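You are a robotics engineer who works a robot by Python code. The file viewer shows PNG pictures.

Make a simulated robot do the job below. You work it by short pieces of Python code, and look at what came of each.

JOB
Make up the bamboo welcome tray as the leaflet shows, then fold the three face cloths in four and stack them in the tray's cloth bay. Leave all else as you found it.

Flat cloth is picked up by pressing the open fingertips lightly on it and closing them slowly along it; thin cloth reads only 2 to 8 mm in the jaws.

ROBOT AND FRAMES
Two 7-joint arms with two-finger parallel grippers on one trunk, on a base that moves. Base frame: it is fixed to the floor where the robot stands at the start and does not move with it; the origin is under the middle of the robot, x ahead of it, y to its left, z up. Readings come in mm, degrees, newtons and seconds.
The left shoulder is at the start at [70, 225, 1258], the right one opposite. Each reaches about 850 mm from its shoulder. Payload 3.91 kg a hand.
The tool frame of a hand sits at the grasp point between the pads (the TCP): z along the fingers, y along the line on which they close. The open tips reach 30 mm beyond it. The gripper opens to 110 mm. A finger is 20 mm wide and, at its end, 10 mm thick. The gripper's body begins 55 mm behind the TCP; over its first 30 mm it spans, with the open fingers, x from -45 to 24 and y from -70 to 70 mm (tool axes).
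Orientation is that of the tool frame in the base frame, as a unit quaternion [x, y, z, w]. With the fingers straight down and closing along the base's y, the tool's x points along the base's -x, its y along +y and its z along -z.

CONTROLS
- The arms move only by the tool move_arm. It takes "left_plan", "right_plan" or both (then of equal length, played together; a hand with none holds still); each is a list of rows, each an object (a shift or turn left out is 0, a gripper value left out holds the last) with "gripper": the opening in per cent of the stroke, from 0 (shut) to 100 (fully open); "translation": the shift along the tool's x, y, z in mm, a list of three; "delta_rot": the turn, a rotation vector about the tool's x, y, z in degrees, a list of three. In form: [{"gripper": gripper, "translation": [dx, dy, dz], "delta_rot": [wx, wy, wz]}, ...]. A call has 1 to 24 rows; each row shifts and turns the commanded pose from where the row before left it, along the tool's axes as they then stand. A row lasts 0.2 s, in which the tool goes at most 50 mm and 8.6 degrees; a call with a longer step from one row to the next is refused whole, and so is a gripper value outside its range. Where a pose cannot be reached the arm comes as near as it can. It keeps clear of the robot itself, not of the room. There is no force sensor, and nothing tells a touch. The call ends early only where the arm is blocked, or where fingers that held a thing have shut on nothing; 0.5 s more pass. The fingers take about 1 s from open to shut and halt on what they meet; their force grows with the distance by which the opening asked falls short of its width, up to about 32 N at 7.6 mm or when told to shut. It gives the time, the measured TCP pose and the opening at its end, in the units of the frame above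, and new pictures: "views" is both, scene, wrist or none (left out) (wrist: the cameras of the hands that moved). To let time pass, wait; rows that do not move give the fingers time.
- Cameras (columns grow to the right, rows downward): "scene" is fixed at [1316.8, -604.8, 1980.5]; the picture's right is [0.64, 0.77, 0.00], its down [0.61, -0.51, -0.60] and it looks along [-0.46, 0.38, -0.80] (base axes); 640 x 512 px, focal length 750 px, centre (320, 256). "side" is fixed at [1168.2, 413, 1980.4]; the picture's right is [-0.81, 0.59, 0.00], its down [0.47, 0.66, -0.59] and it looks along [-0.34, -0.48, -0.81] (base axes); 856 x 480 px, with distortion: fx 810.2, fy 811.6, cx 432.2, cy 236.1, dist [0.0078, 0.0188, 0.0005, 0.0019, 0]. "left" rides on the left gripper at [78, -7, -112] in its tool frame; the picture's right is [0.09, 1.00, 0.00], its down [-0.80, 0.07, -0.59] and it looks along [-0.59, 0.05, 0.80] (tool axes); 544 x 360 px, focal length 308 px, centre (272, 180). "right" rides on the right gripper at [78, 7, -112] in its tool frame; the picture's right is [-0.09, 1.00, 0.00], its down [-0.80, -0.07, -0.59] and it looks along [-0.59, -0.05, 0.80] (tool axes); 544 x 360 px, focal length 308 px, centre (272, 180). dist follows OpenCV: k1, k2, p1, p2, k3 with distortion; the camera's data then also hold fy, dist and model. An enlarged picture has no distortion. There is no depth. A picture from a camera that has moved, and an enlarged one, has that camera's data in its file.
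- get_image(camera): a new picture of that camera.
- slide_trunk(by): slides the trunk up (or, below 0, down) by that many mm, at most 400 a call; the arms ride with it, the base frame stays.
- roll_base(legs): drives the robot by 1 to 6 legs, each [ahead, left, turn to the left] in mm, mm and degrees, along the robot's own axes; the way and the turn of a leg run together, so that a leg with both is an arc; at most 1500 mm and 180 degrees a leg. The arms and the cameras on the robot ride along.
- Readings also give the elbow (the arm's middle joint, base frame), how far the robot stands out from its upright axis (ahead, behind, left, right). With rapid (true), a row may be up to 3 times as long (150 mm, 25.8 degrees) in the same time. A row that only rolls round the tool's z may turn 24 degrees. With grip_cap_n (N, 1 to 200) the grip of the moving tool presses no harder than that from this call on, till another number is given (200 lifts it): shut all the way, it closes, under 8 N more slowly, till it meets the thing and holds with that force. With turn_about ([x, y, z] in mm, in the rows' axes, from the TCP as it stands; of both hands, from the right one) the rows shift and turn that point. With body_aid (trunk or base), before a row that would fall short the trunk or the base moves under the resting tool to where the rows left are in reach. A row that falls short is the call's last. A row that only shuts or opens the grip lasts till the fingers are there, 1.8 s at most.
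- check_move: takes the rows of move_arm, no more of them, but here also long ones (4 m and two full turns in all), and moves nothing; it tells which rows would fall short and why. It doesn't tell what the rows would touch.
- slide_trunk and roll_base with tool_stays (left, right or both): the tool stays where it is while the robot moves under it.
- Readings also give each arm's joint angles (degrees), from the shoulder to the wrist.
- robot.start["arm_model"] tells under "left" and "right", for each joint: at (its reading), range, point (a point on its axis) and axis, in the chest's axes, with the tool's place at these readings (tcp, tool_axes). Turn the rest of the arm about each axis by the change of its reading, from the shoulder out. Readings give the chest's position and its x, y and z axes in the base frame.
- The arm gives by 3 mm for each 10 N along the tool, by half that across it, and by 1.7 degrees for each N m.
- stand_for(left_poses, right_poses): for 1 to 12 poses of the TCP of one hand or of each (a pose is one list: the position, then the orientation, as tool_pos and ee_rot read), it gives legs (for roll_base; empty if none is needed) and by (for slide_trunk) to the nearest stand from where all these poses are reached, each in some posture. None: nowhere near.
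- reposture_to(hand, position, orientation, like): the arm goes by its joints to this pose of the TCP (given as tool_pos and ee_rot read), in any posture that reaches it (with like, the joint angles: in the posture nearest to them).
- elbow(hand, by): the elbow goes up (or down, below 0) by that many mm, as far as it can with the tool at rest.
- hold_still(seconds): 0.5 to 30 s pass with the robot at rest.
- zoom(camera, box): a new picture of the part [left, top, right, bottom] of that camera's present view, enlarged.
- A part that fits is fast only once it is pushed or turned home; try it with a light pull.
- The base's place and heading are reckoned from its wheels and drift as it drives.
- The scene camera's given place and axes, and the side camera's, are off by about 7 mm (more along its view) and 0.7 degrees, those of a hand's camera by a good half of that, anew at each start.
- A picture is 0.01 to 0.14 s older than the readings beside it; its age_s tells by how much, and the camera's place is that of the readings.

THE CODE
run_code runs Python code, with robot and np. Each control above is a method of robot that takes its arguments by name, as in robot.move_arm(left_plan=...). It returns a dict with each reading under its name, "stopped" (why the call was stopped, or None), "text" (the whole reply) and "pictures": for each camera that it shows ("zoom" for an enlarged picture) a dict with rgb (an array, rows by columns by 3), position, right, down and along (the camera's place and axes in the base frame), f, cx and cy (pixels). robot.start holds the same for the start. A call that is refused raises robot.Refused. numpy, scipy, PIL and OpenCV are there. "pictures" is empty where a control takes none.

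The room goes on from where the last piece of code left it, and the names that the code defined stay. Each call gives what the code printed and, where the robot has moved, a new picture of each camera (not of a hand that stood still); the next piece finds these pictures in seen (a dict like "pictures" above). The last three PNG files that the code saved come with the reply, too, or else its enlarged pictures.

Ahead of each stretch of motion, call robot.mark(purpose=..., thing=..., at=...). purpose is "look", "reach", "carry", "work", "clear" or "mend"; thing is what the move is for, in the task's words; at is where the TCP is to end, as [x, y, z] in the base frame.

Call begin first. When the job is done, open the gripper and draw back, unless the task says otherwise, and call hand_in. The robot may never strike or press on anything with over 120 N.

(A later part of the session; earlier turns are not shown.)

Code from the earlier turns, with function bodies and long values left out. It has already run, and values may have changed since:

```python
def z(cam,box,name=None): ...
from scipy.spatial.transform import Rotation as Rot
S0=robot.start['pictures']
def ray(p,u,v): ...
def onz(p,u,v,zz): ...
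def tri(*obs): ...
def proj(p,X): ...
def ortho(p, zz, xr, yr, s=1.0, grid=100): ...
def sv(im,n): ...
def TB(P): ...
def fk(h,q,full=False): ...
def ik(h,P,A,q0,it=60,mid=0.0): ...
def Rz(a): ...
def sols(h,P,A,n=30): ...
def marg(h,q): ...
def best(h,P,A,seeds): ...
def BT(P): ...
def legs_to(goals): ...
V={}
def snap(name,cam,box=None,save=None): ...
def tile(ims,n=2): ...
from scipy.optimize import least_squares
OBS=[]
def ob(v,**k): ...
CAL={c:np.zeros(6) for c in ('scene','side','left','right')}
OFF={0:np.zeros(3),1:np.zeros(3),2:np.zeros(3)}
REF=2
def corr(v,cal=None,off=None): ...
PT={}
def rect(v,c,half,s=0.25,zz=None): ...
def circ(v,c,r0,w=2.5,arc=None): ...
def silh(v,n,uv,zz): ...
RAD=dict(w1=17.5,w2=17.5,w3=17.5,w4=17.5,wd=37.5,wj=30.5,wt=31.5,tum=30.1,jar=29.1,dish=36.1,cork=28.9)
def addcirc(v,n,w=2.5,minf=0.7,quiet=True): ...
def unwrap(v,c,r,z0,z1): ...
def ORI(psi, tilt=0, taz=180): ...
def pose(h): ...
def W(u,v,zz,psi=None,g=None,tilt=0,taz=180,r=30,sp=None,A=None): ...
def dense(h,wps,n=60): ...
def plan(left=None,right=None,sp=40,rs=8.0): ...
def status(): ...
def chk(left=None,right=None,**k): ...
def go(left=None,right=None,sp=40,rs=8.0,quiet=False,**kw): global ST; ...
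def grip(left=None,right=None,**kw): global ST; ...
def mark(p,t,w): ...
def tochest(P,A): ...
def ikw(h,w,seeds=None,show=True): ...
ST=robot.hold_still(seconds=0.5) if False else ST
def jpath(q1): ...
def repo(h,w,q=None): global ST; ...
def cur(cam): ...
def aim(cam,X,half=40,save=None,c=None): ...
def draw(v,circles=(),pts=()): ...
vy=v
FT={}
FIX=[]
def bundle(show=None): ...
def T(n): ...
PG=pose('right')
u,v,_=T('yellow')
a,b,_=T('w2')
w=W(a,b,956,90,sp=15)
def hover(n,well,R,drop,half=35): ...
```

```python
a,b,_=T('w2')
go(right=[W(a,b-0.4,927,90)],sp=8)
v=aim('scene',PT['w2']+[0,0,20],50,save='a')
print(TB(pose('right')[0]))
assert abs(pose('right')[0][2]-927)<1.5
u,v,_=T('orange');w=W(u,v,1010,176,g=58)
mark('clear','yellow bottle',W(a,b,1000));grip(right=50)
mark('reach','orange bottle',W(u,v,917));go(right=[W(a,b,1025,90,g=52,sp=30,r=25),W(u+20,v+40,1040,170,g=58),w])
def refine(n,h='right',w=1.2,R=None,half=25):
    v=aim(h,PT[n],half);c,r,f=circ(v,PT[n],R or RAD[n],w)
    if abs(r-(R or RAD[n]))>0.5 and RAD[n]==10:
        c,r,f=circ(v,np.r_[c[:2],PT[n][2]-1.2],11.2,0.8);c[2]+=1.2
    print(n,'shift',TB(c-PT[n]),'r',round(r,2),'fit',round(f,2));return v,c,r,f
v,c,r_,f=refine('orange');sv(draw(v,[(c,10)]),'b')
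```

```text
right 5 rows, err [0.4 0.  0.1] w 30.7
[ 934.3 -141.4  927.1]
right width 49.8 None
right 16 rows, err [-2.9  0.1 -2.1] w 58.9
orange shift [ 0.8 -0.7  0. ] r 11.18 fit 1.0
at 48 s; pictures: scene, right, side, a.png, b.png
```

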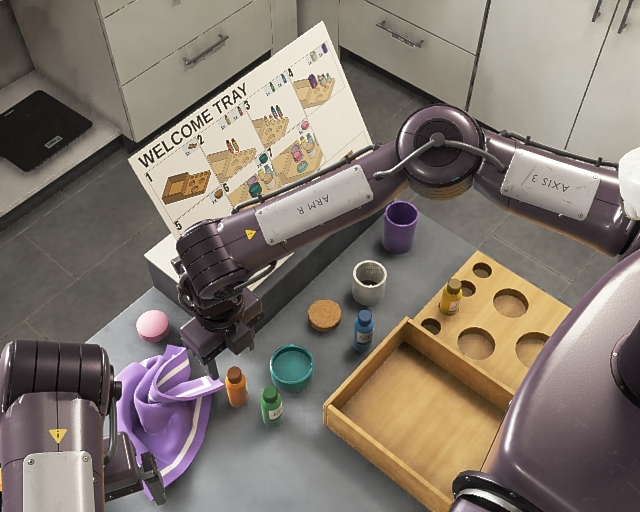

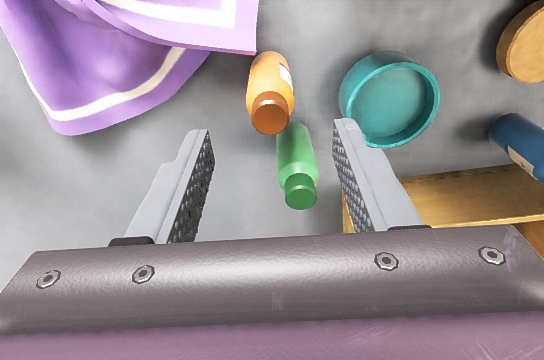

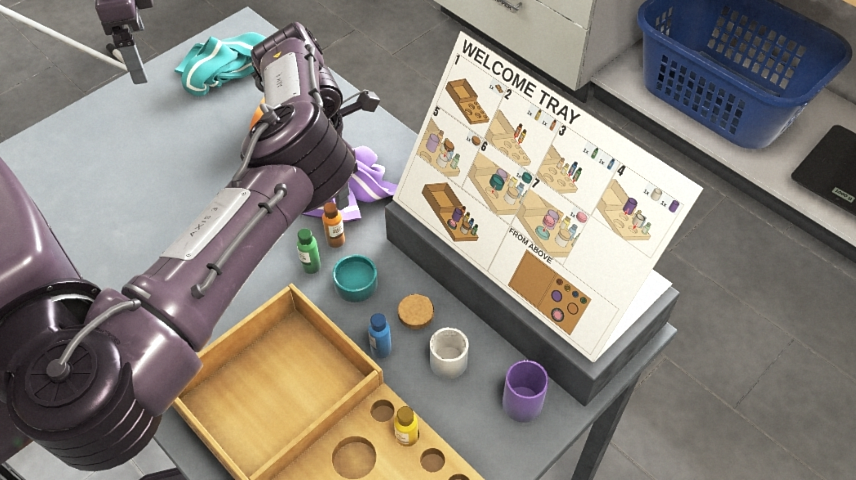

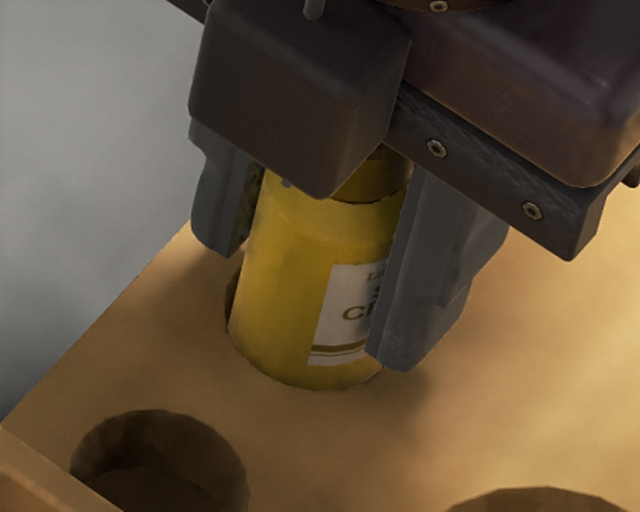

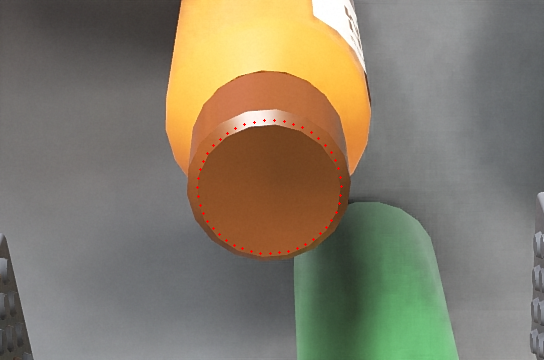

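```python
def sync():
    global ST
    r=robot.get_image(camera='right')
    if 'right_tool_pos' in r: ST={**ST,**{k:x for k,x in r.items() if k!='pictures'}}
    return r
r=sync();print(r.keys());status()
def cap(v,n):
    c,r,f=circ(v,PT[n],10.6,2.0)
    best_=None
    for d in (0,1,-1):
        p=corr(V[v]);e=PT[n]-p['position'];e[2]=0;e/=np.linalg.norm(e)
        c2,r2,f2=circ(v,c+d*e*0.8,10,0.6)
        if abs(r2-10)<0.2 and f2>0.8: best_=c2;break
    print(n,'cap',None if best_ is None else TB(best_-PT[n]),round(r2,2),f2)
    if best_ is not None: OBS.append((v,n,proj(corr(V[v]),best_)[0]))
    return best_
co=cap(v,'orange');vg=aim('right',PT['green'],25);cg=cap(vg,'green');vd=aim('right',PT['dish'],45);addcirc(vd,'dish',quiet=False)
bundle(['orange','green','dish','w1','w2'])
```

```text
dict_keys(['stopped', 'text', 'taken', 'pictures'])
left [ 881.7 -771.9 1191.1] psi 330.1 tilt 0.3 w 110.1 [ 148.   63. -141.  113.  -84.   22.  101.] elb [1139. -910. 1471.]
right [ 767.3 -491.3 1007.9] psi 175.9 tilt 0.5 w 58.9 [  95.  -12. -120.   55.  -67.   21.  -17.] elb [ 944. -276. 1368.]
t 48.1 stopped None
orange cap [ 1.1 -0.9  0. ] 9.9 1.0
green cap [-0.1 -0.8  0. ] 10.08 1.0
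v18 dish ok [ 1.2 -0.3  0. ] 71.7 0.84
  tip v8 [0.5 0.6]
{'scene': array([-0.16,  0.12,  0.31,  1.95,  3.37,  9.56]), 'side': array([ 0.45,  0.13, -0.09,  0.56, -2.  ,  1.21]), 'left': array([ 0.14,  0.09,  0.15, -0.79, -0.1 ,  8.23]), 'right': array([ 0.4 ,  0.2 , -0.13, -0.53, -1.76,  9.62])} {0: array([ 20.57, -16.6 ,  -0.15]), 1: array([-1.96, -1.  ,  0.03]), 2: array([0., 0., 0.])} 20.174267659225936
orange [ 770.9 -492.   943.1] [0.4 0.4 0.6]
green [ 834.8 -480.2  943. ] [0.4 0.3 0.5]
dish [ 805.  -400.5  884.5] [0.3 0.3 0.7]
w1 [ 933.9 -193.   880.2] [0.3 0.3 0.7]
w2 [ 934.  -141.1  880.2] [0.2 0.2 0.7]
at 48 s; pictures: 099_zoom.png, 101_zoom.png
```

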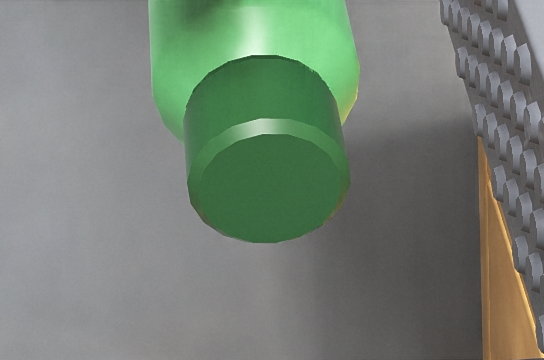

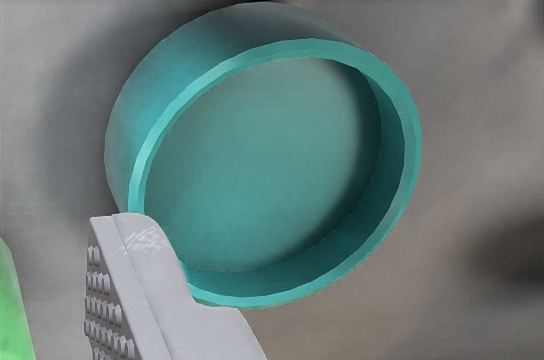

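```python
CT={}
for h in ('left','right'):
    p=S0[h];P=np.array(robot.start[h+'_tool_pos']);A=Rot.from_quat(robot.start[h+'_ee_rot']).as_matrix()
    M=np.stack([p['right'],p['down'],p['along']],1);CT[h]=(A.T@(p['position']-P),A.T@M)
print(CT)
def campose(h):
    p=robot.get_image(camera=h)['pictures'][h];M=np.stack([p['right'],p['down'],p['along']],1)
    A=Rot.from_matrix(M@CT[h][1].T).as_matrix();return p['position']-A@CT[h][0],A
print(TB(campose('right')[0]),TB(pose('right')[0]))
u,v,_=TB(co);w=W(u,v,917,176,g=56)
go(right=[w],sp=25);status()
```

```text
{'left': (array([  78.5,   -6.5, -111. ]), array([[ 0.1, -0.8, -0.6],
       [ 1. ,  0.1,  0.1],
       [-0. , -0.6,  0.8]])), 'right': (array([  78.1,    6.9, -112.6]), array([[-0.1, -0.8, -0.6],
       [ 1. , -0.1, -0.1],
       [-0. , -0.6,  0.8]]))}
[ 767.3 -491.3 1007.9] [ 767.3 -491.3 1007.9]
right 5 rows, err [-0.3  0.4  0.3] w 55.8
left [ 881.5 -772.1 1191. ] psi 330.1 tilt 0.3 w 110.1 [ 148.   63. -141.  113.  -84.   22.  101.] elb [1139. -910. 1471.]
right [ 771.1 -491.9  917.3] psi 175.8 tilt 0.3 w 55.8 [  82.  -15. -123.   43.  -62.   16.  -21.] elb [ 954. -294. 1304.]
t 50.1 stopped None
at 50 s; pictures: scene, right, side
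```

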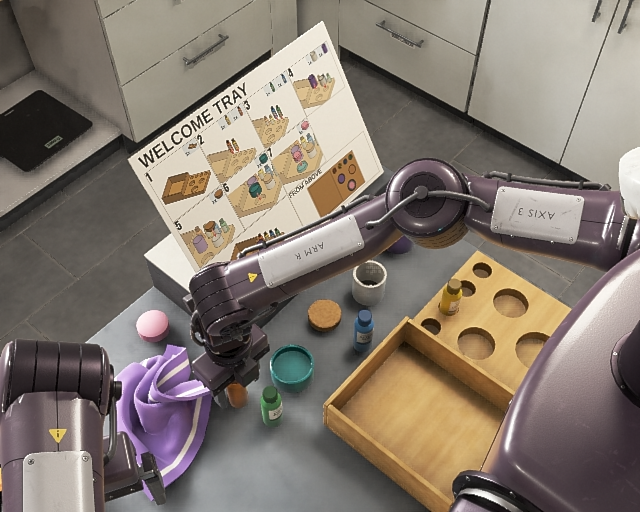

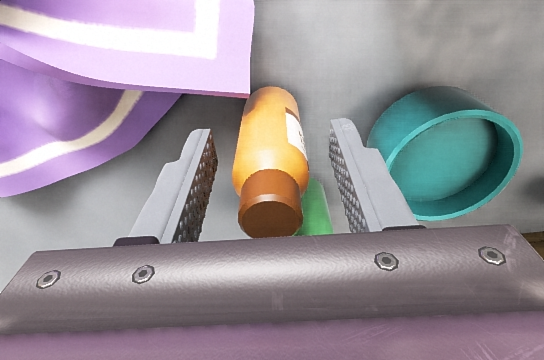

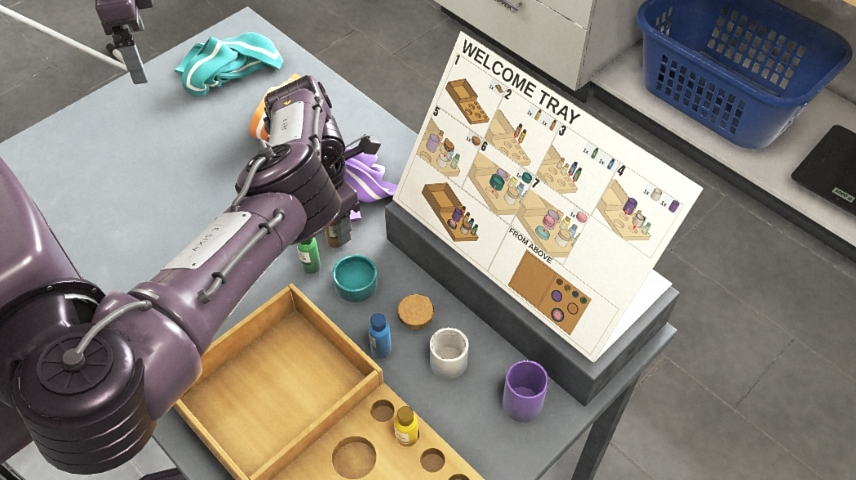

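```python
grip(right=0,grip_cap_n=12)
u,v,_=TB(pose('right')[0]);a,b,_=T('w1')
mark('carry','orange bottle',W(a,b,927))
go(right=[W(u,v,1035,172,r=25),W(a,b,1035,90,r=25),W(a,b,956,90,sp=25)])
vh,vs,B=hover('orange','w1',16,67)
```

```text
right width 30.9 None
right 18 rows, err [ 1.6  1.1 -0.2] w 30.9
tcp - well [ 1.6  1.1 75.6] bottom z 888.8002680884691
at 57 s; pictures: scene, right, side, a.png
```

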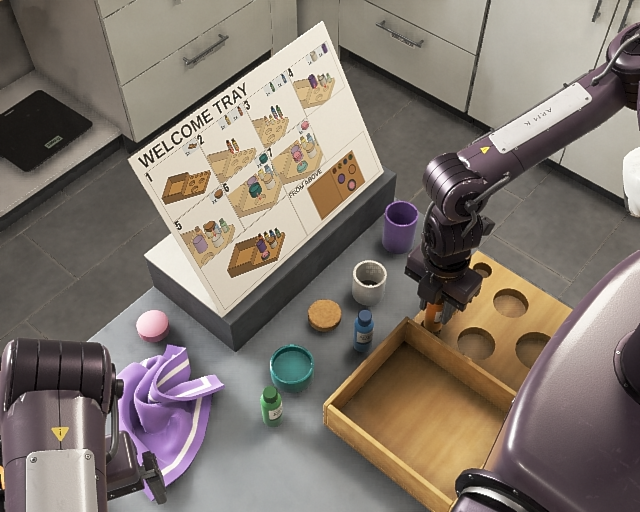

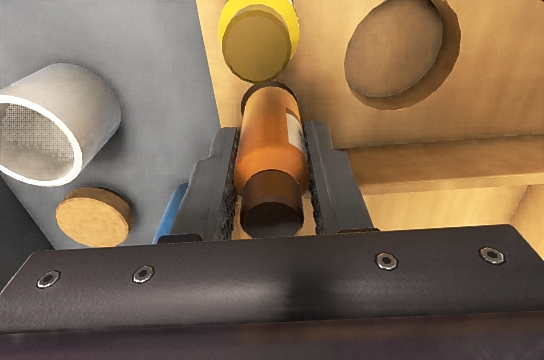

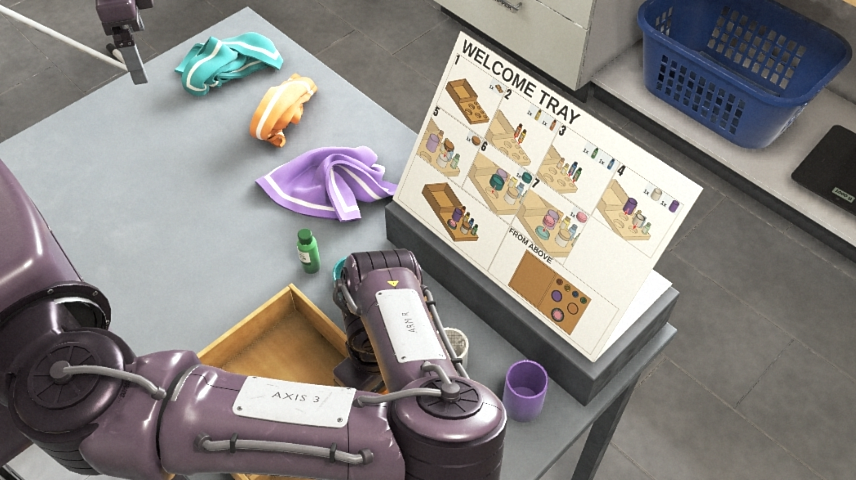

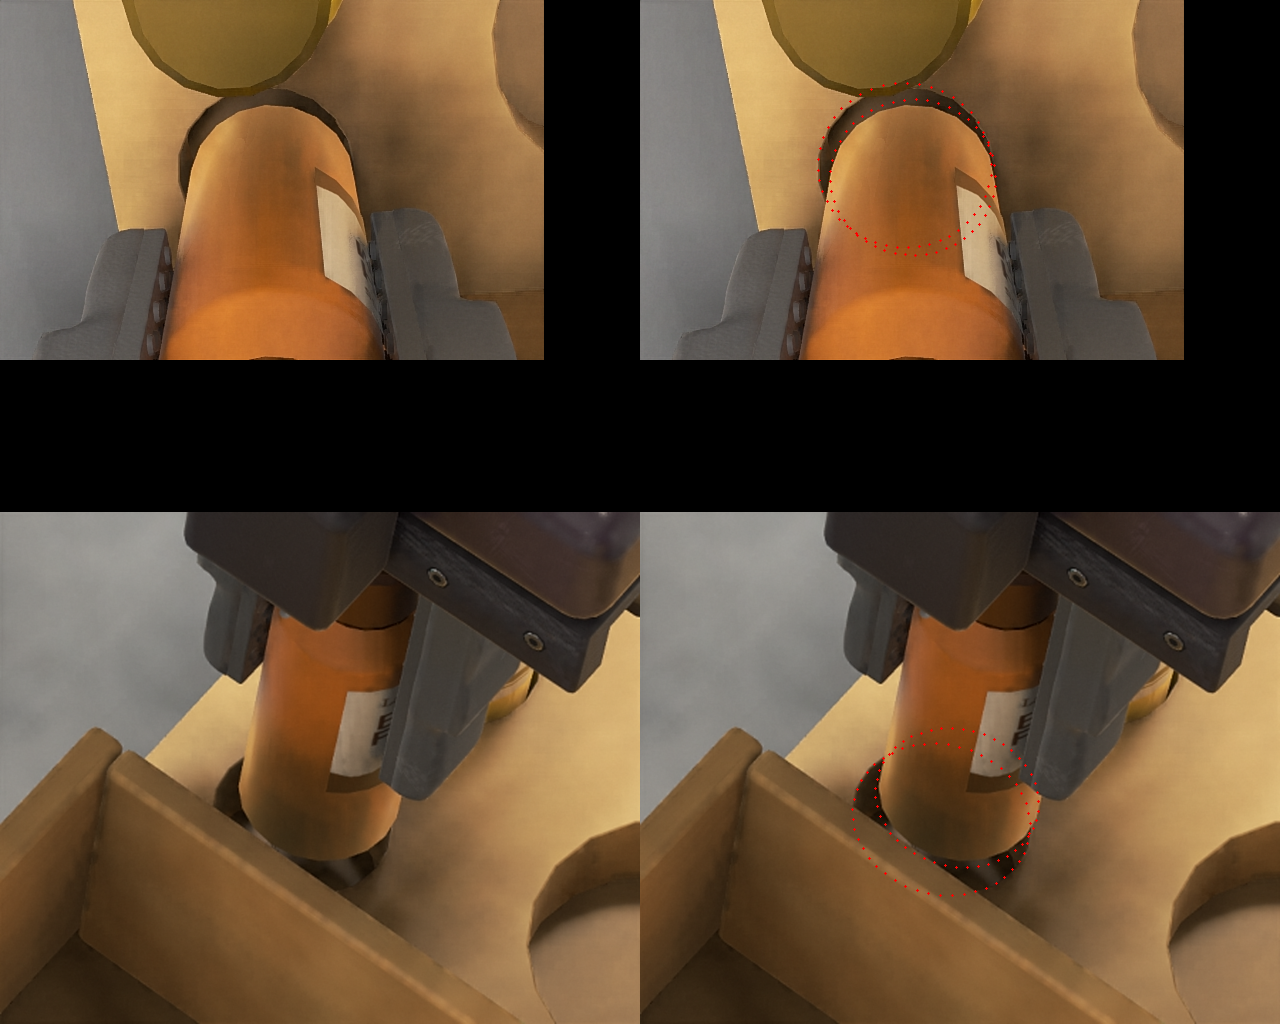

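```python
def insert(a,b,zz,psi,sp=8,tol=1.5):
    z0=pose('right')[0][2]
    go(right=[W(a,b,z0-3,psi,r=0,sp=2.5),W(a,b,zz,psi)],sp=sp)
    assert abs(pose('right')[0][2]-zz)<tol
insert(a-0.1,b-0.8,927,90)
mark('clear','orange bottle',W(a,b,1000));grip(right=50)
u,v,_=T('blue')
mark('reach','blue bottle',W(u,v,920));go(right=[W(a,b,1015,90,g=48,sp=30,r=25),W(u,v,1010,54,g=48,r=15),W(u,v,995,54,sp=15)])
v=aim('right',PT['blue'],25);cb=cap(v,'blue')
```

```text
right 6 rows, err [-0.2 -0.3  0.5] w 30.9
right width 49.9 None
right 10 rows, err [ 0.9 -0.7 -0.4] w 49.9
blue cap [-0.3 -0.7  0. ] 9.93 1.0
at 63 s; pictures: scene, right, side, 116_zoom.png
```

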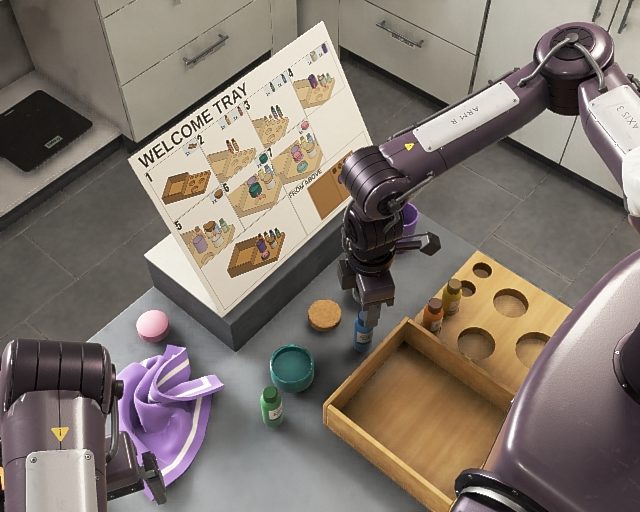

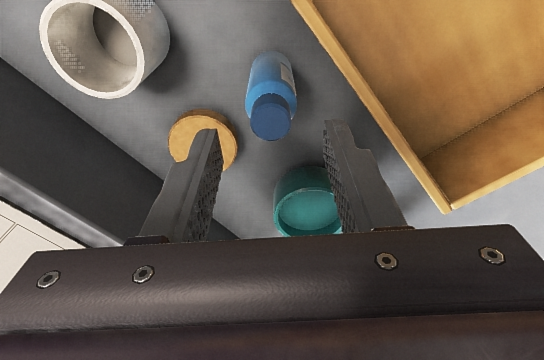

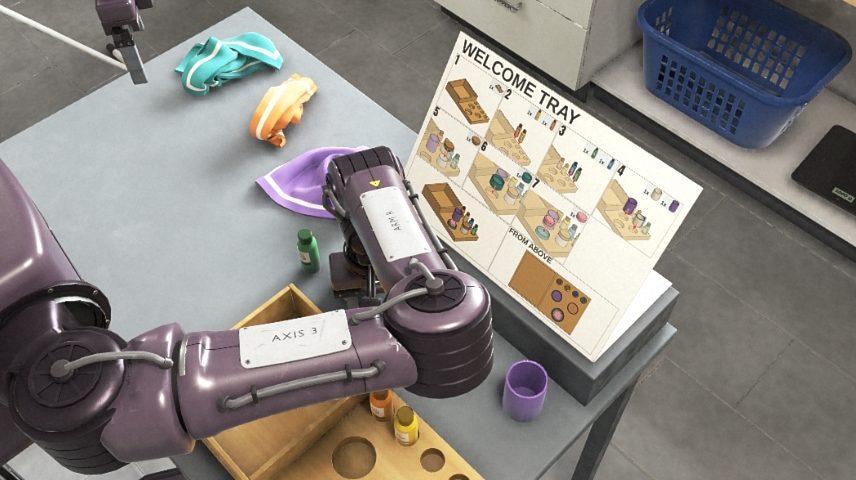

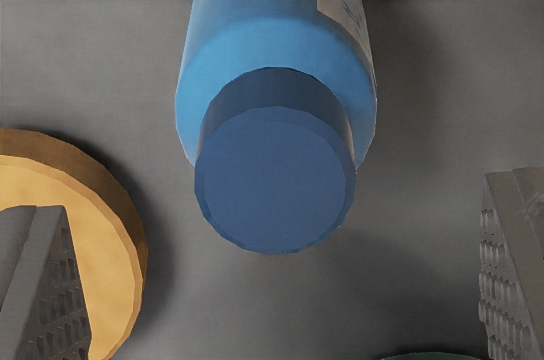

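```python
u,v,_=TB(cb);go(right=[W(u,v,918,54,g=48)],sp=22)
grip(right=0,grip_cap_n=12)
u,v,_=TB(pose('right')[0]);a,b,_=T('w3')
mark('carry','blue bottle',W(a,b,928))
go(right=[W(u,v,1038,56,r=25),W(a,b,1040,90,r=25),W(a,b,975,90,sp=25,r=0),W(a,b,957,90,sp=10)])
vh,vs,B=hover('blue','w3',16,68)
```

```text
right 5 rows, err [-0.1 -0.3  0.2] w 49.9
right width 30.7 None
right 14 rows, err [ 0.1  0.7 -0.4] w 30.7
tcp - well [ 0.1  0.7 76.4] bottom z 888.6001360159139
at 70 s; pictures: scene, right, side, a.png
```

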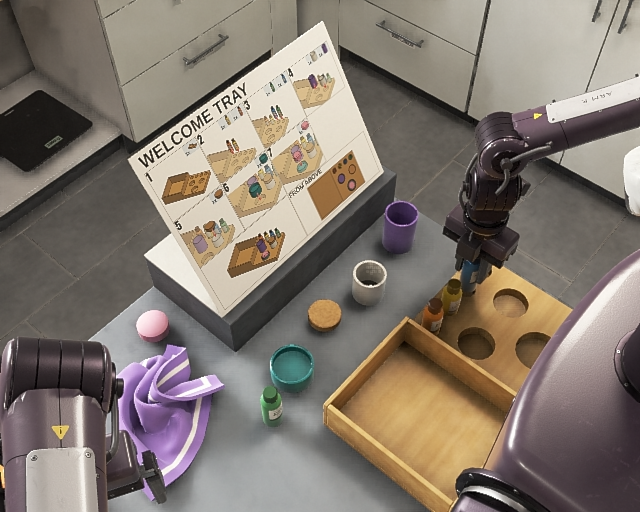

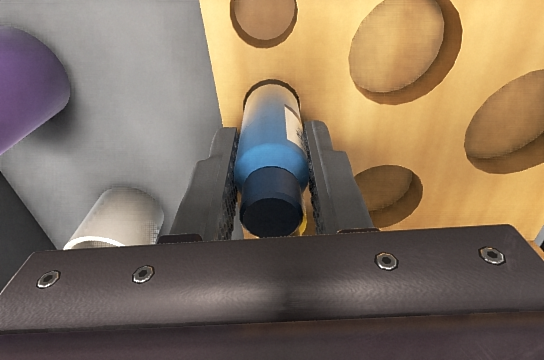

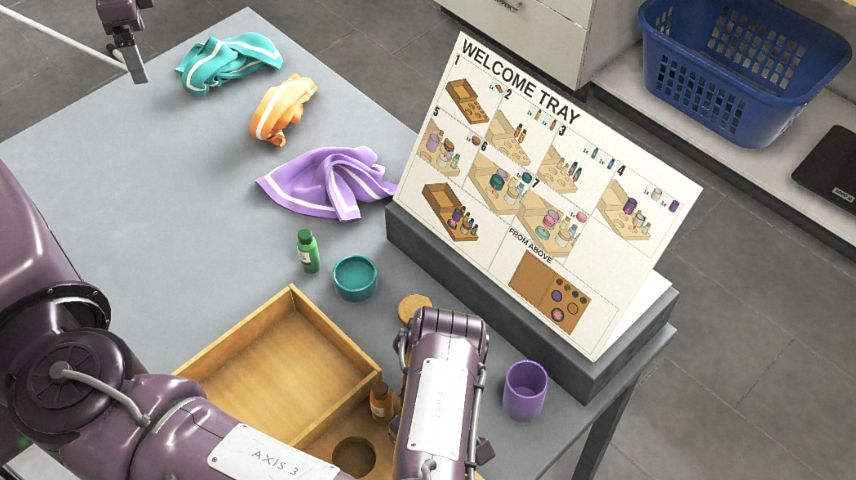

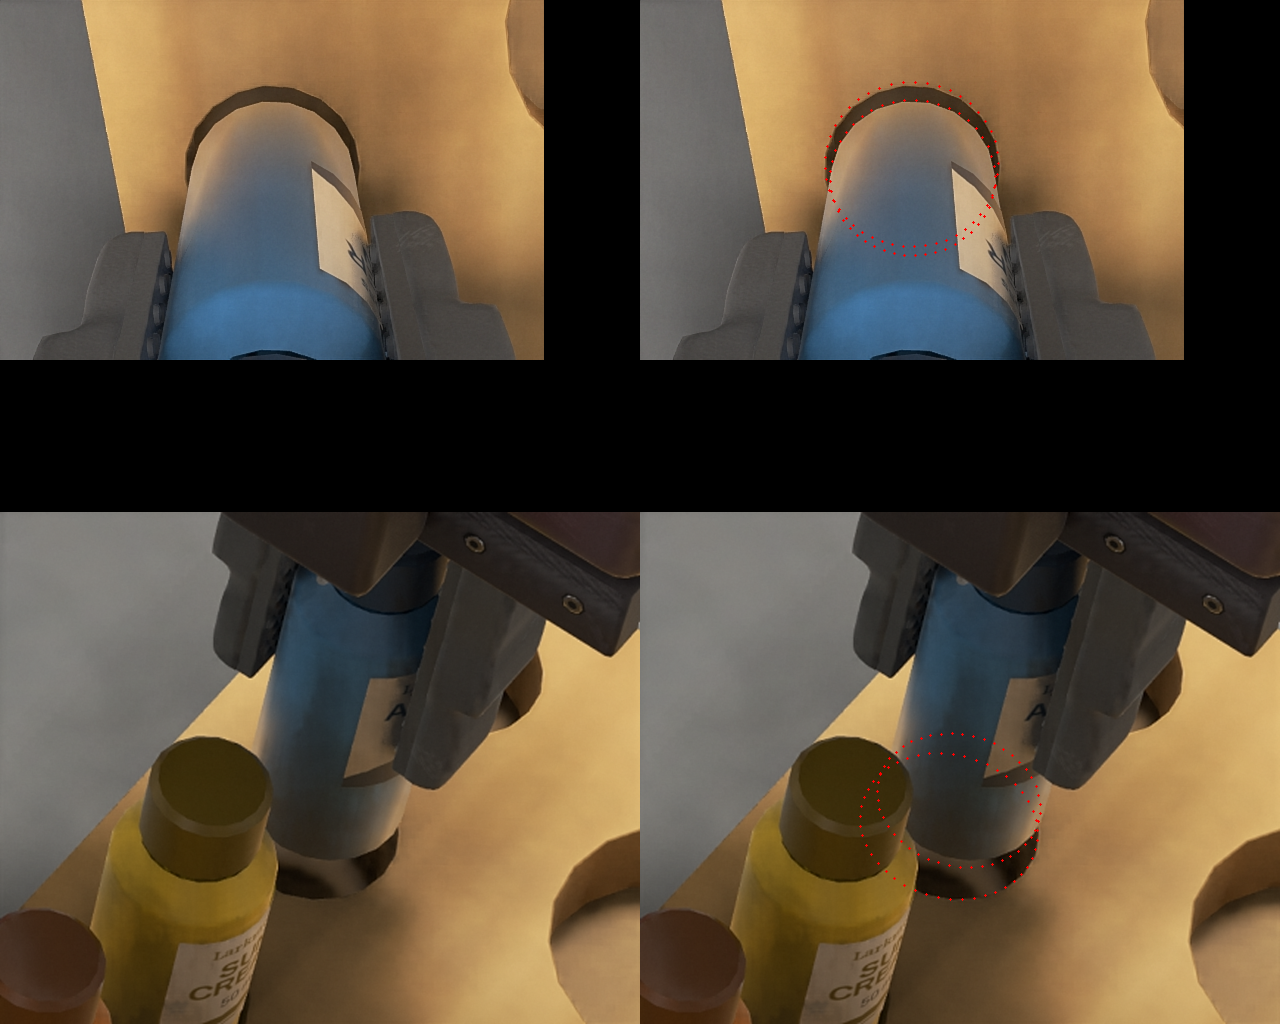

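```python
c=cur('right')
for n in ('wj',):
    v=aim('right',PT[n],RAD[n]+10,c=c);addcirc(v,n,2.5,quiet=False)
insert(a,b-1.6,928,90)
mark('clear','blue bottle',W(a,b,1000));grip(right=50)
u,v,_=T('green')
mark('reach','green bottle',W(u,v,917));go(right=[W(a,b,1015,90,g=52,sp=30,r=25),W(u,v,1015,91,g=54,r=20),W(u,v,990,91,sp=12)])
v=aim('right',PT['green'],25);cg=cap(v,'green')
```

```text
v24 wj ok [ 0.3 -0.7  0. ] 61.0 0.87
right 6 rows, err [ 0.3 -0.5  0.2] w 30.7
right width 49.8 None
right 16 rows, err [-0.9 -0.4 -1.2] w 52.8
green cap [ 0.2 -1.5  0. ] 10.16 1.0
at 77 s; pictures: scene, right, side, 127_zoom.png, 132_zoom.png
```

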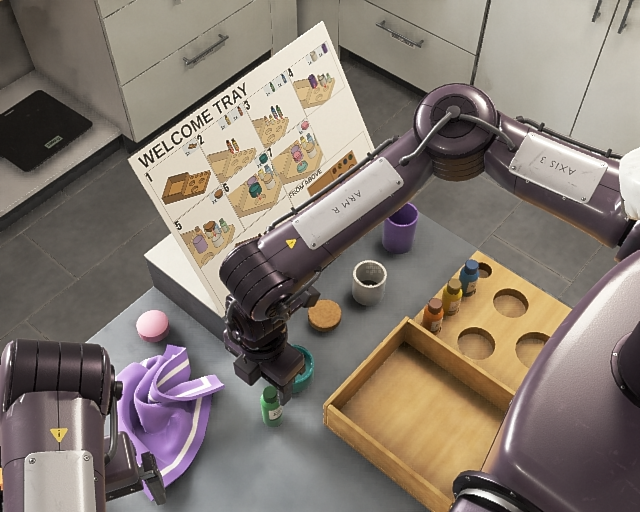

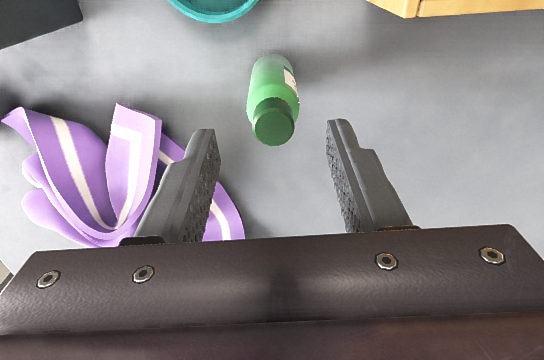

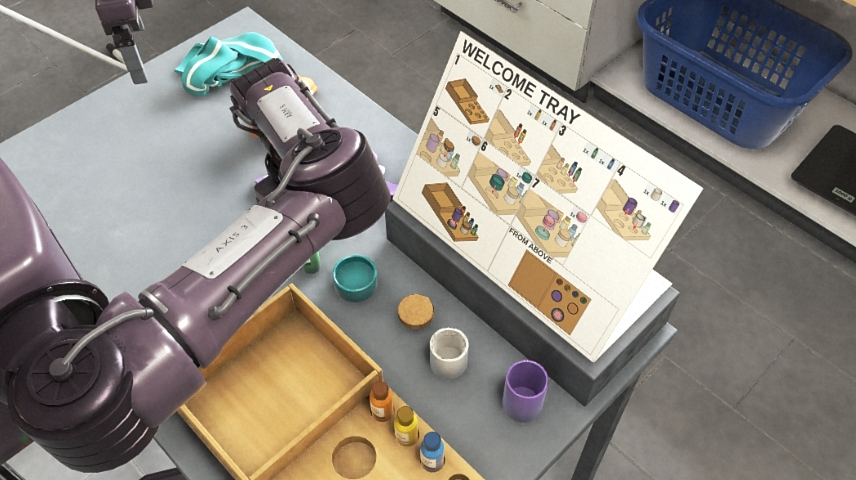

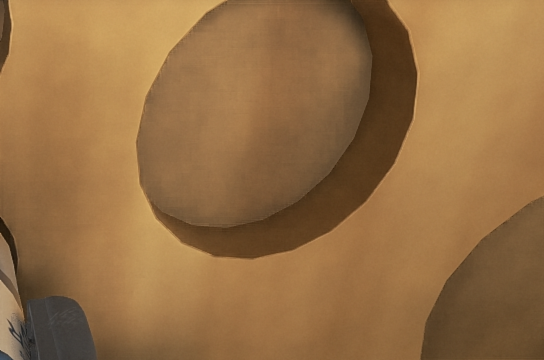

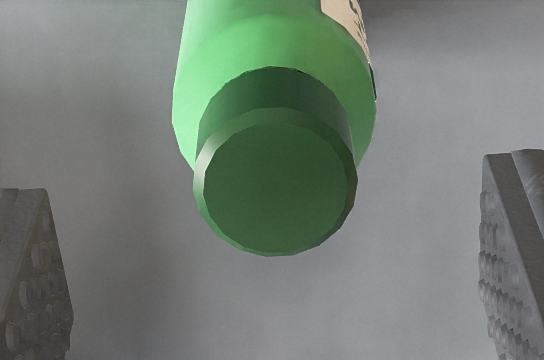

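```python
u,v,_=(TB(cg)+T('green'))/2;go(right=[W(u,v,917,91,g=54)],sp=22)
grip(right=0,grip_cap_n=12)
u,v,_=TB(pose('right')[0]);a,b,_=T('w4')
mark('carry','green bottle',W(a,b,927))
go(right=[W(u,v,1036,91,r=25),W(a,b,1042,90,r=20),W(a,b-0.8,975,90,sp=25,r=0),W(a,b-0.8,956,90,sp=10)])
vh,vs,B=hover('green','w4',16,67)
```

```text
right 5 rows, err [ 0.6 -0.2  0. ] w 52.8
right width 30.9 None
right 20 rows, err [ 0.8 -0.7 -0.9] w 30.7
tcp - well [ 0.8 -1.5 74.9] bottom z 888.1002680884692
at 85 s; pictures: scene, right, side, a.png
```

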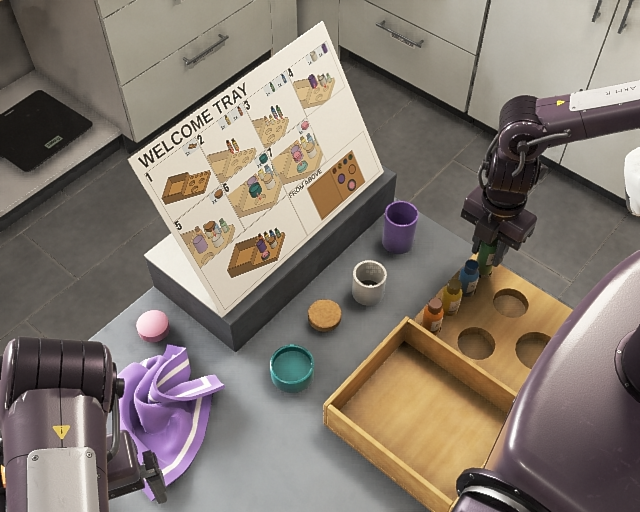

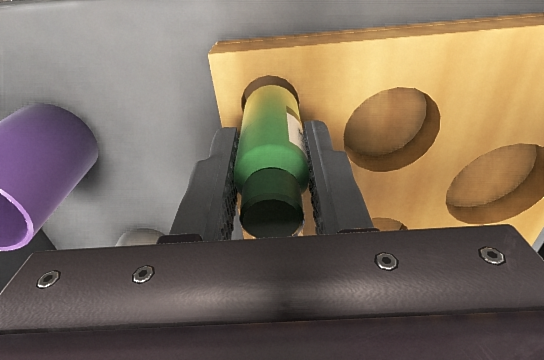

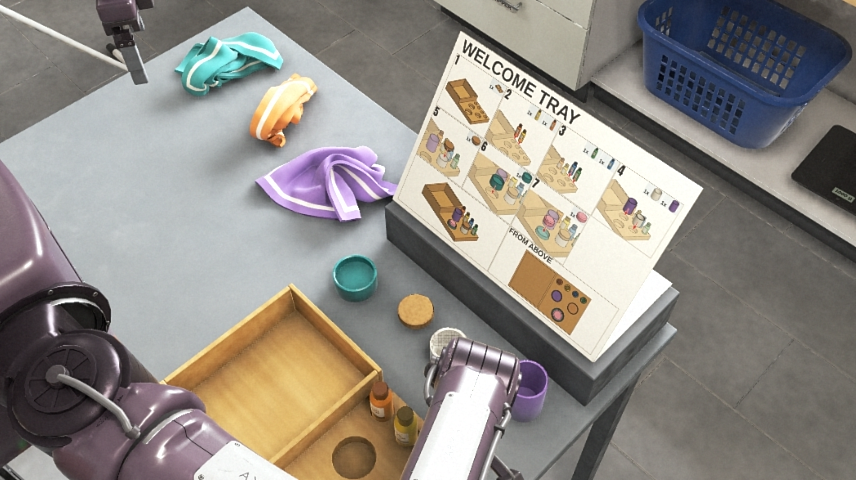

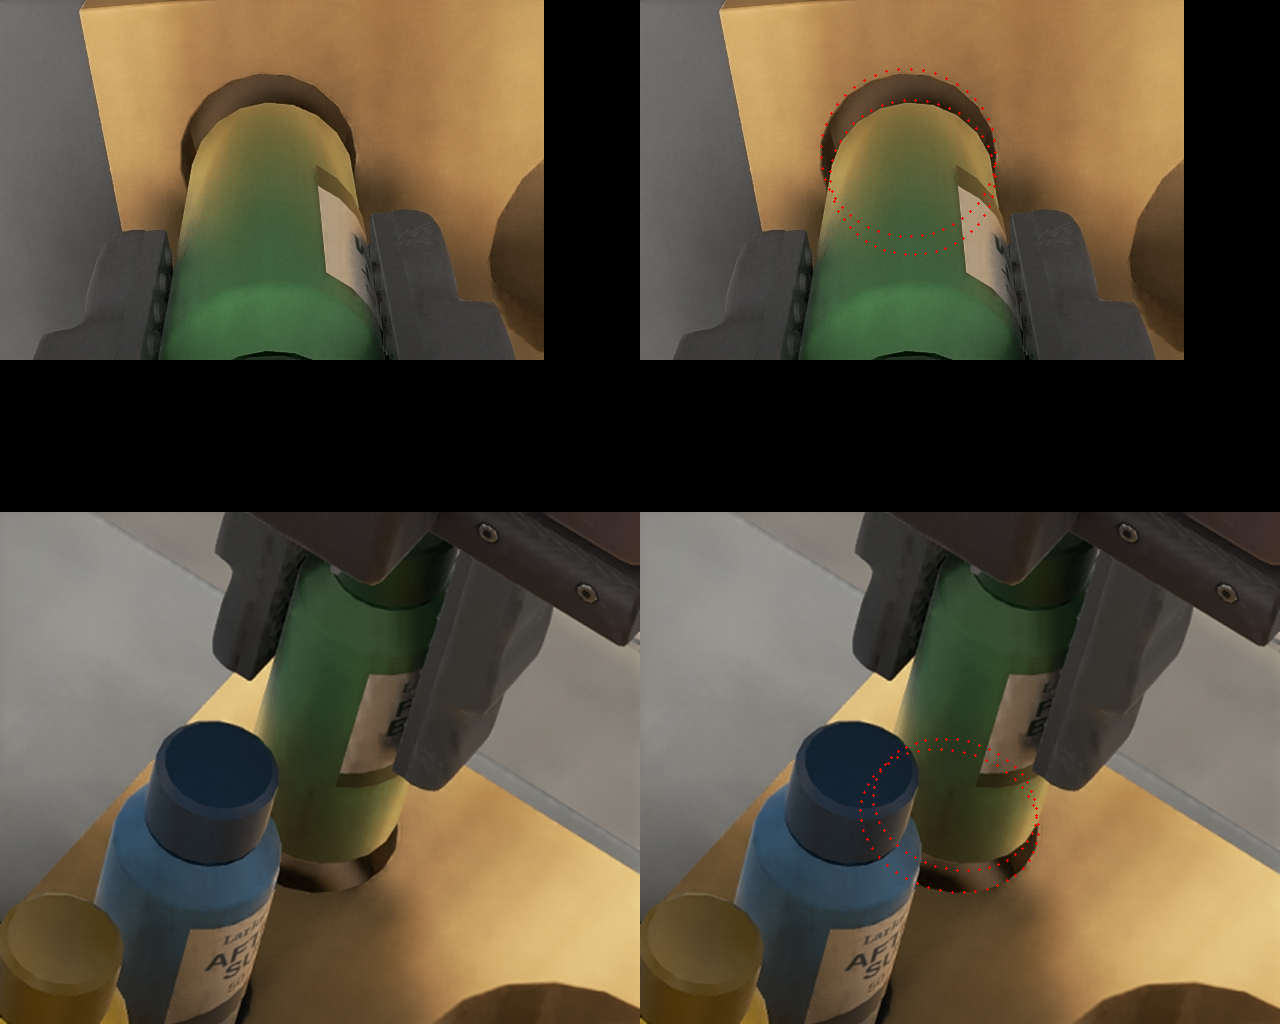

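```python
insert(a,b-1.4,927,90)
mark('clear','green bottle',W(a,b,1000));grip(right=50)
u,v,_=T('tum')
for w in (W(u,v,915,20),W(u,v,1000,20),W(*T('wt')[:2],925,90),W(*T('wt')[:2],1040,90),W(*T('wj')[:2],918,10),W(*T('wj')[:2],1040,10),W(*T('wd')[:2],910,60),W(*T('wd')[:2],1030,60)): ikw('right',w)
mark('reach','purple tumbler',W(u,v,915));go(right=[W(a,b,1010,90,g=52,sp=30,r=20),W(u,v,1010,22,g=84,r=15),W(u,v,985,20,sp=12)])
v=aim('right',PT['tum'],40);ct,r_,f=circ(v,PT['tum'],30.1,2);print(TB(ct-PT['tum']),r_,f)
```

```text
right 6 rows, err [ 0.4 -0.1  0.3] w 30.9
right width 49.9 None
right [768.8 -64.4 915. ] (array([  75.,   46., -100.,   65.,  -67.,   -0.,   89.]), 17)
right [ 768.8  -64.4 1000. ] (array([  90.,   50., -108.,   75.,  -73.,    5.,   95.]), 11)
right [1009.8 -169.2  925. ] (array([  67.,   69., -103.,  125.,  -65.,  -26.,   51.]), 19)
right [1009.8 -169.2 1040. ] (array([  97.,   73., -111.,  139.,  -79.,   -9.,   64.]), 5)
right [1009.9  -63.3  918. ] (array([ 58.,  85., -94., 118., -58., -19., 108.]), 26)
right [1009.9  -63.3 1040. ] (array([ 77.,  94., -89., 132., -80.,  -7., 116.]), 4)
right [1095.7 -115.2  910. ] (array([ 46.,  88., -96., 132., -49., -32.,  61.]), 12)
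right [1095.7 -115.2 1030. ] None
right 15 rows, err [0.2 0.8 0.2] w 82.9
[-0.9 -0.4  0. ] 29.952633379867002 0.9777777777777777
at 91 s; pictures: scene, right, side, 146_zoom.png
```

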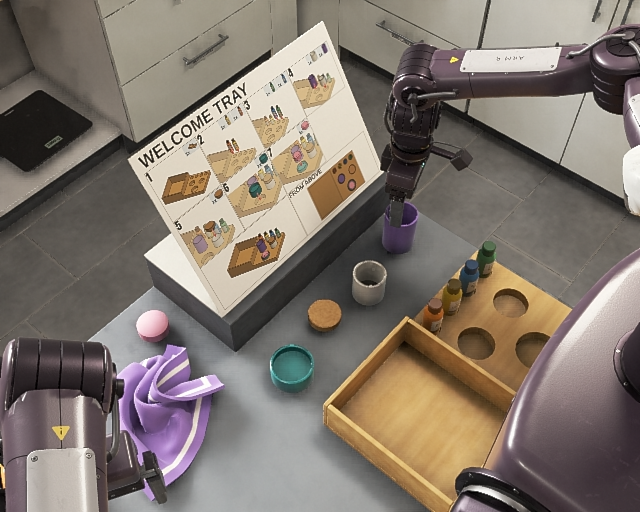

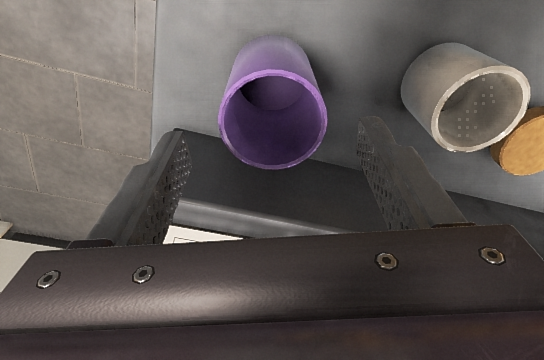

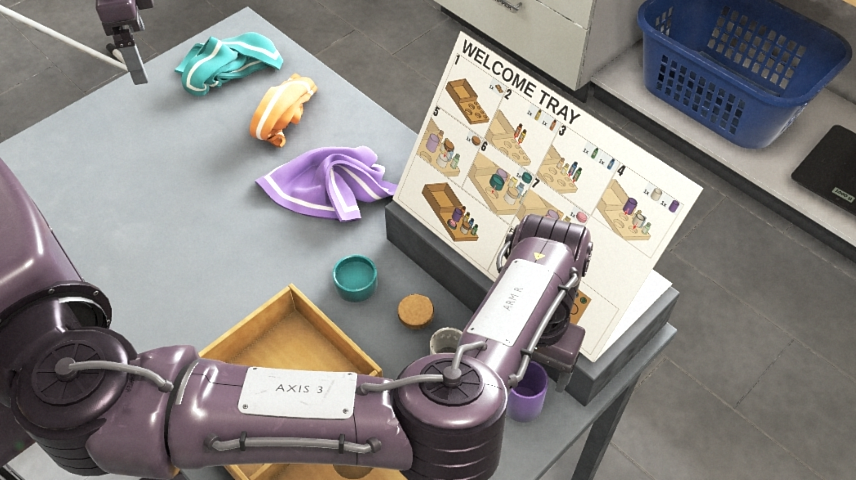

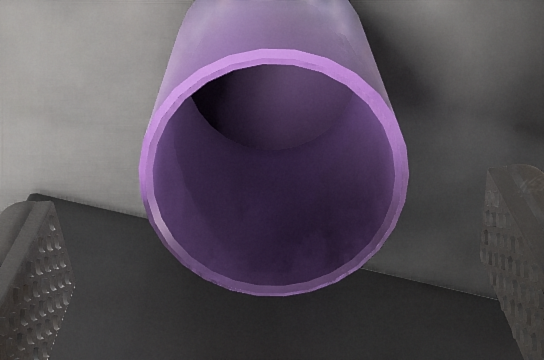

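```python
vj=aim('right',PT['jar'],40);addcirc(vj,'jar',2,quiet=False)
u,v,_=(TB(ct)+T('tum'))/2;go(right=[W(u,v,915,20,g=82)],sp=22)
grip(right=0,grip_cap_n=12)
u,v,_=TB(pose('right')[0]);a,b,_=T('wt')
mark('carry','purple tumbler',W(a,b,925))
go(right=[W(u+4,v,1032,24,r=40),W(a,b,1036,90,r=15),W(a,b-0.8,975,90,sp=25,r=0),W(a,b-0.8,954,90,sp=10)])
vh,vs,B=hover('tum','wt',30,65,50)
```

```text
v29 jar ok [-0.7 -0.7  0. ] 57.9 1.0
right 5 rows, err [-0.3  0.4  0. ] w 82.9
right width 58.2 None
right 17 rows, err [0.2 0.5 0. ] w 58.2
tcp - well [ 0.2 -0.3 73.8] bottom z 889.0
at 99 s; pictures: scene, right, side, a.png
```

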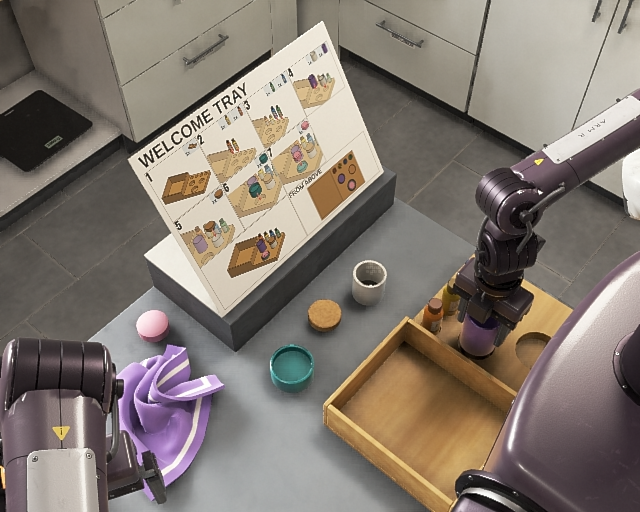

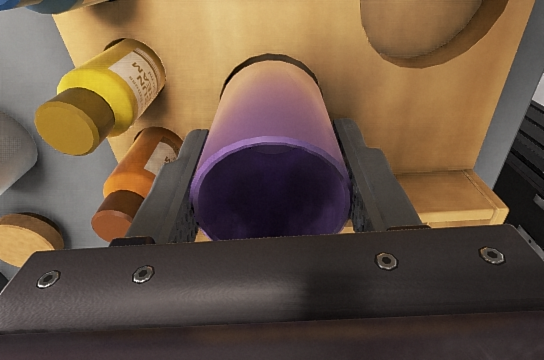

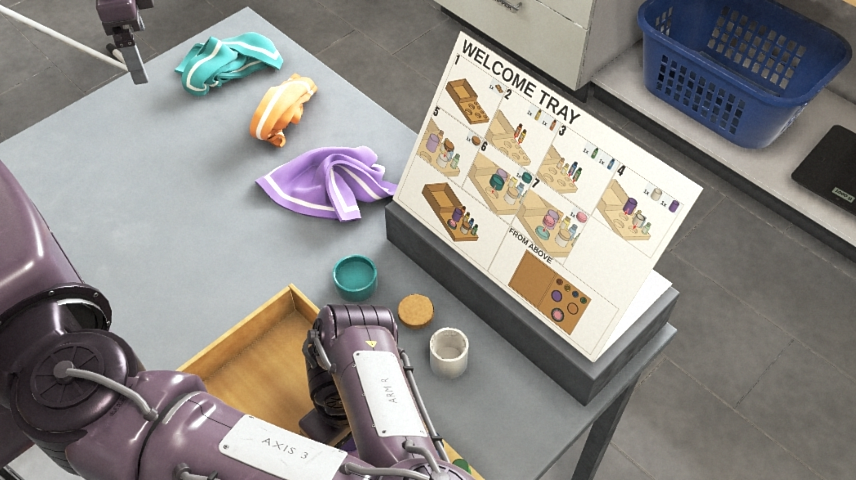

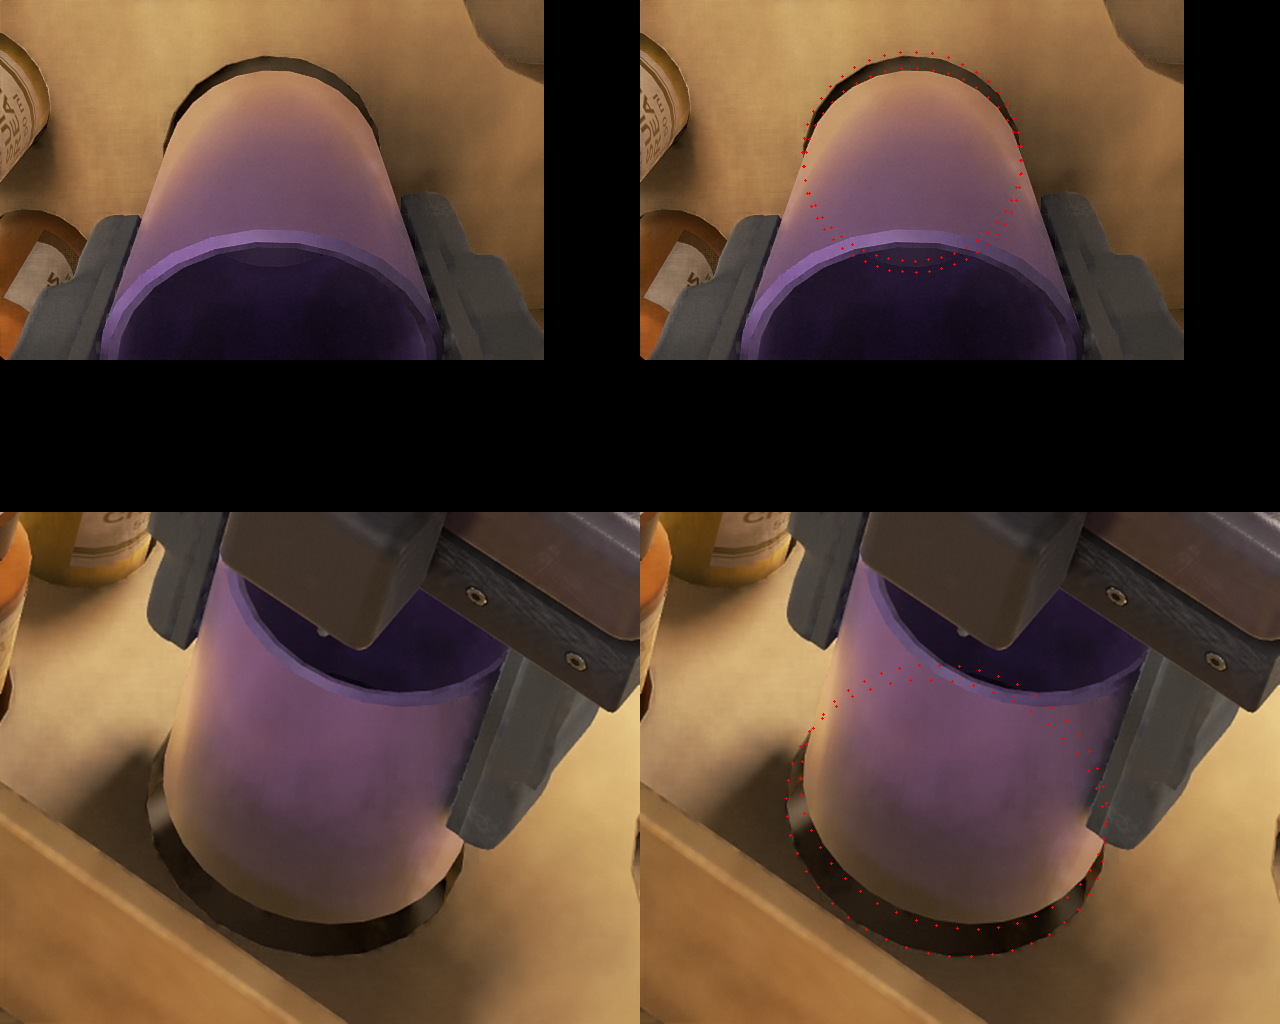

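```python
insert(a,b-1.2,925,90)
mark('clear','purple tumbler',W(a,b,1000));grip(right=72)
u,v,_=T('jar')+[-0.4,-0.4,0]
mark('reach','white jar',W(u,v,908));go(right=[W(a,b-1,1008,90,g=72,sp=25,r=18),W(u,v,1000,14,g=80,r=20),W(u,v,965,10,sp=15)])
vj=aim('right',PT['jar'],40);cj,r_,f=circ(vj,PT['jar'],29,2);print(TB(cj-PT['jar']),r_,f)
vc=aim('right',PT['cork'],40);
```

```text
right 6 rows, err [-0.1 -0.3  0.6] w 58.2
right width 72.3 None
right 16 rows, err [0.4 0.4 1.2] w 79.4
[-1.  -0.3  0. ] 28.99599906507693 0.9888888888888889
at 106 s; pictures: scene, right, side, 162_zoom.png, 164_zoom.png
```

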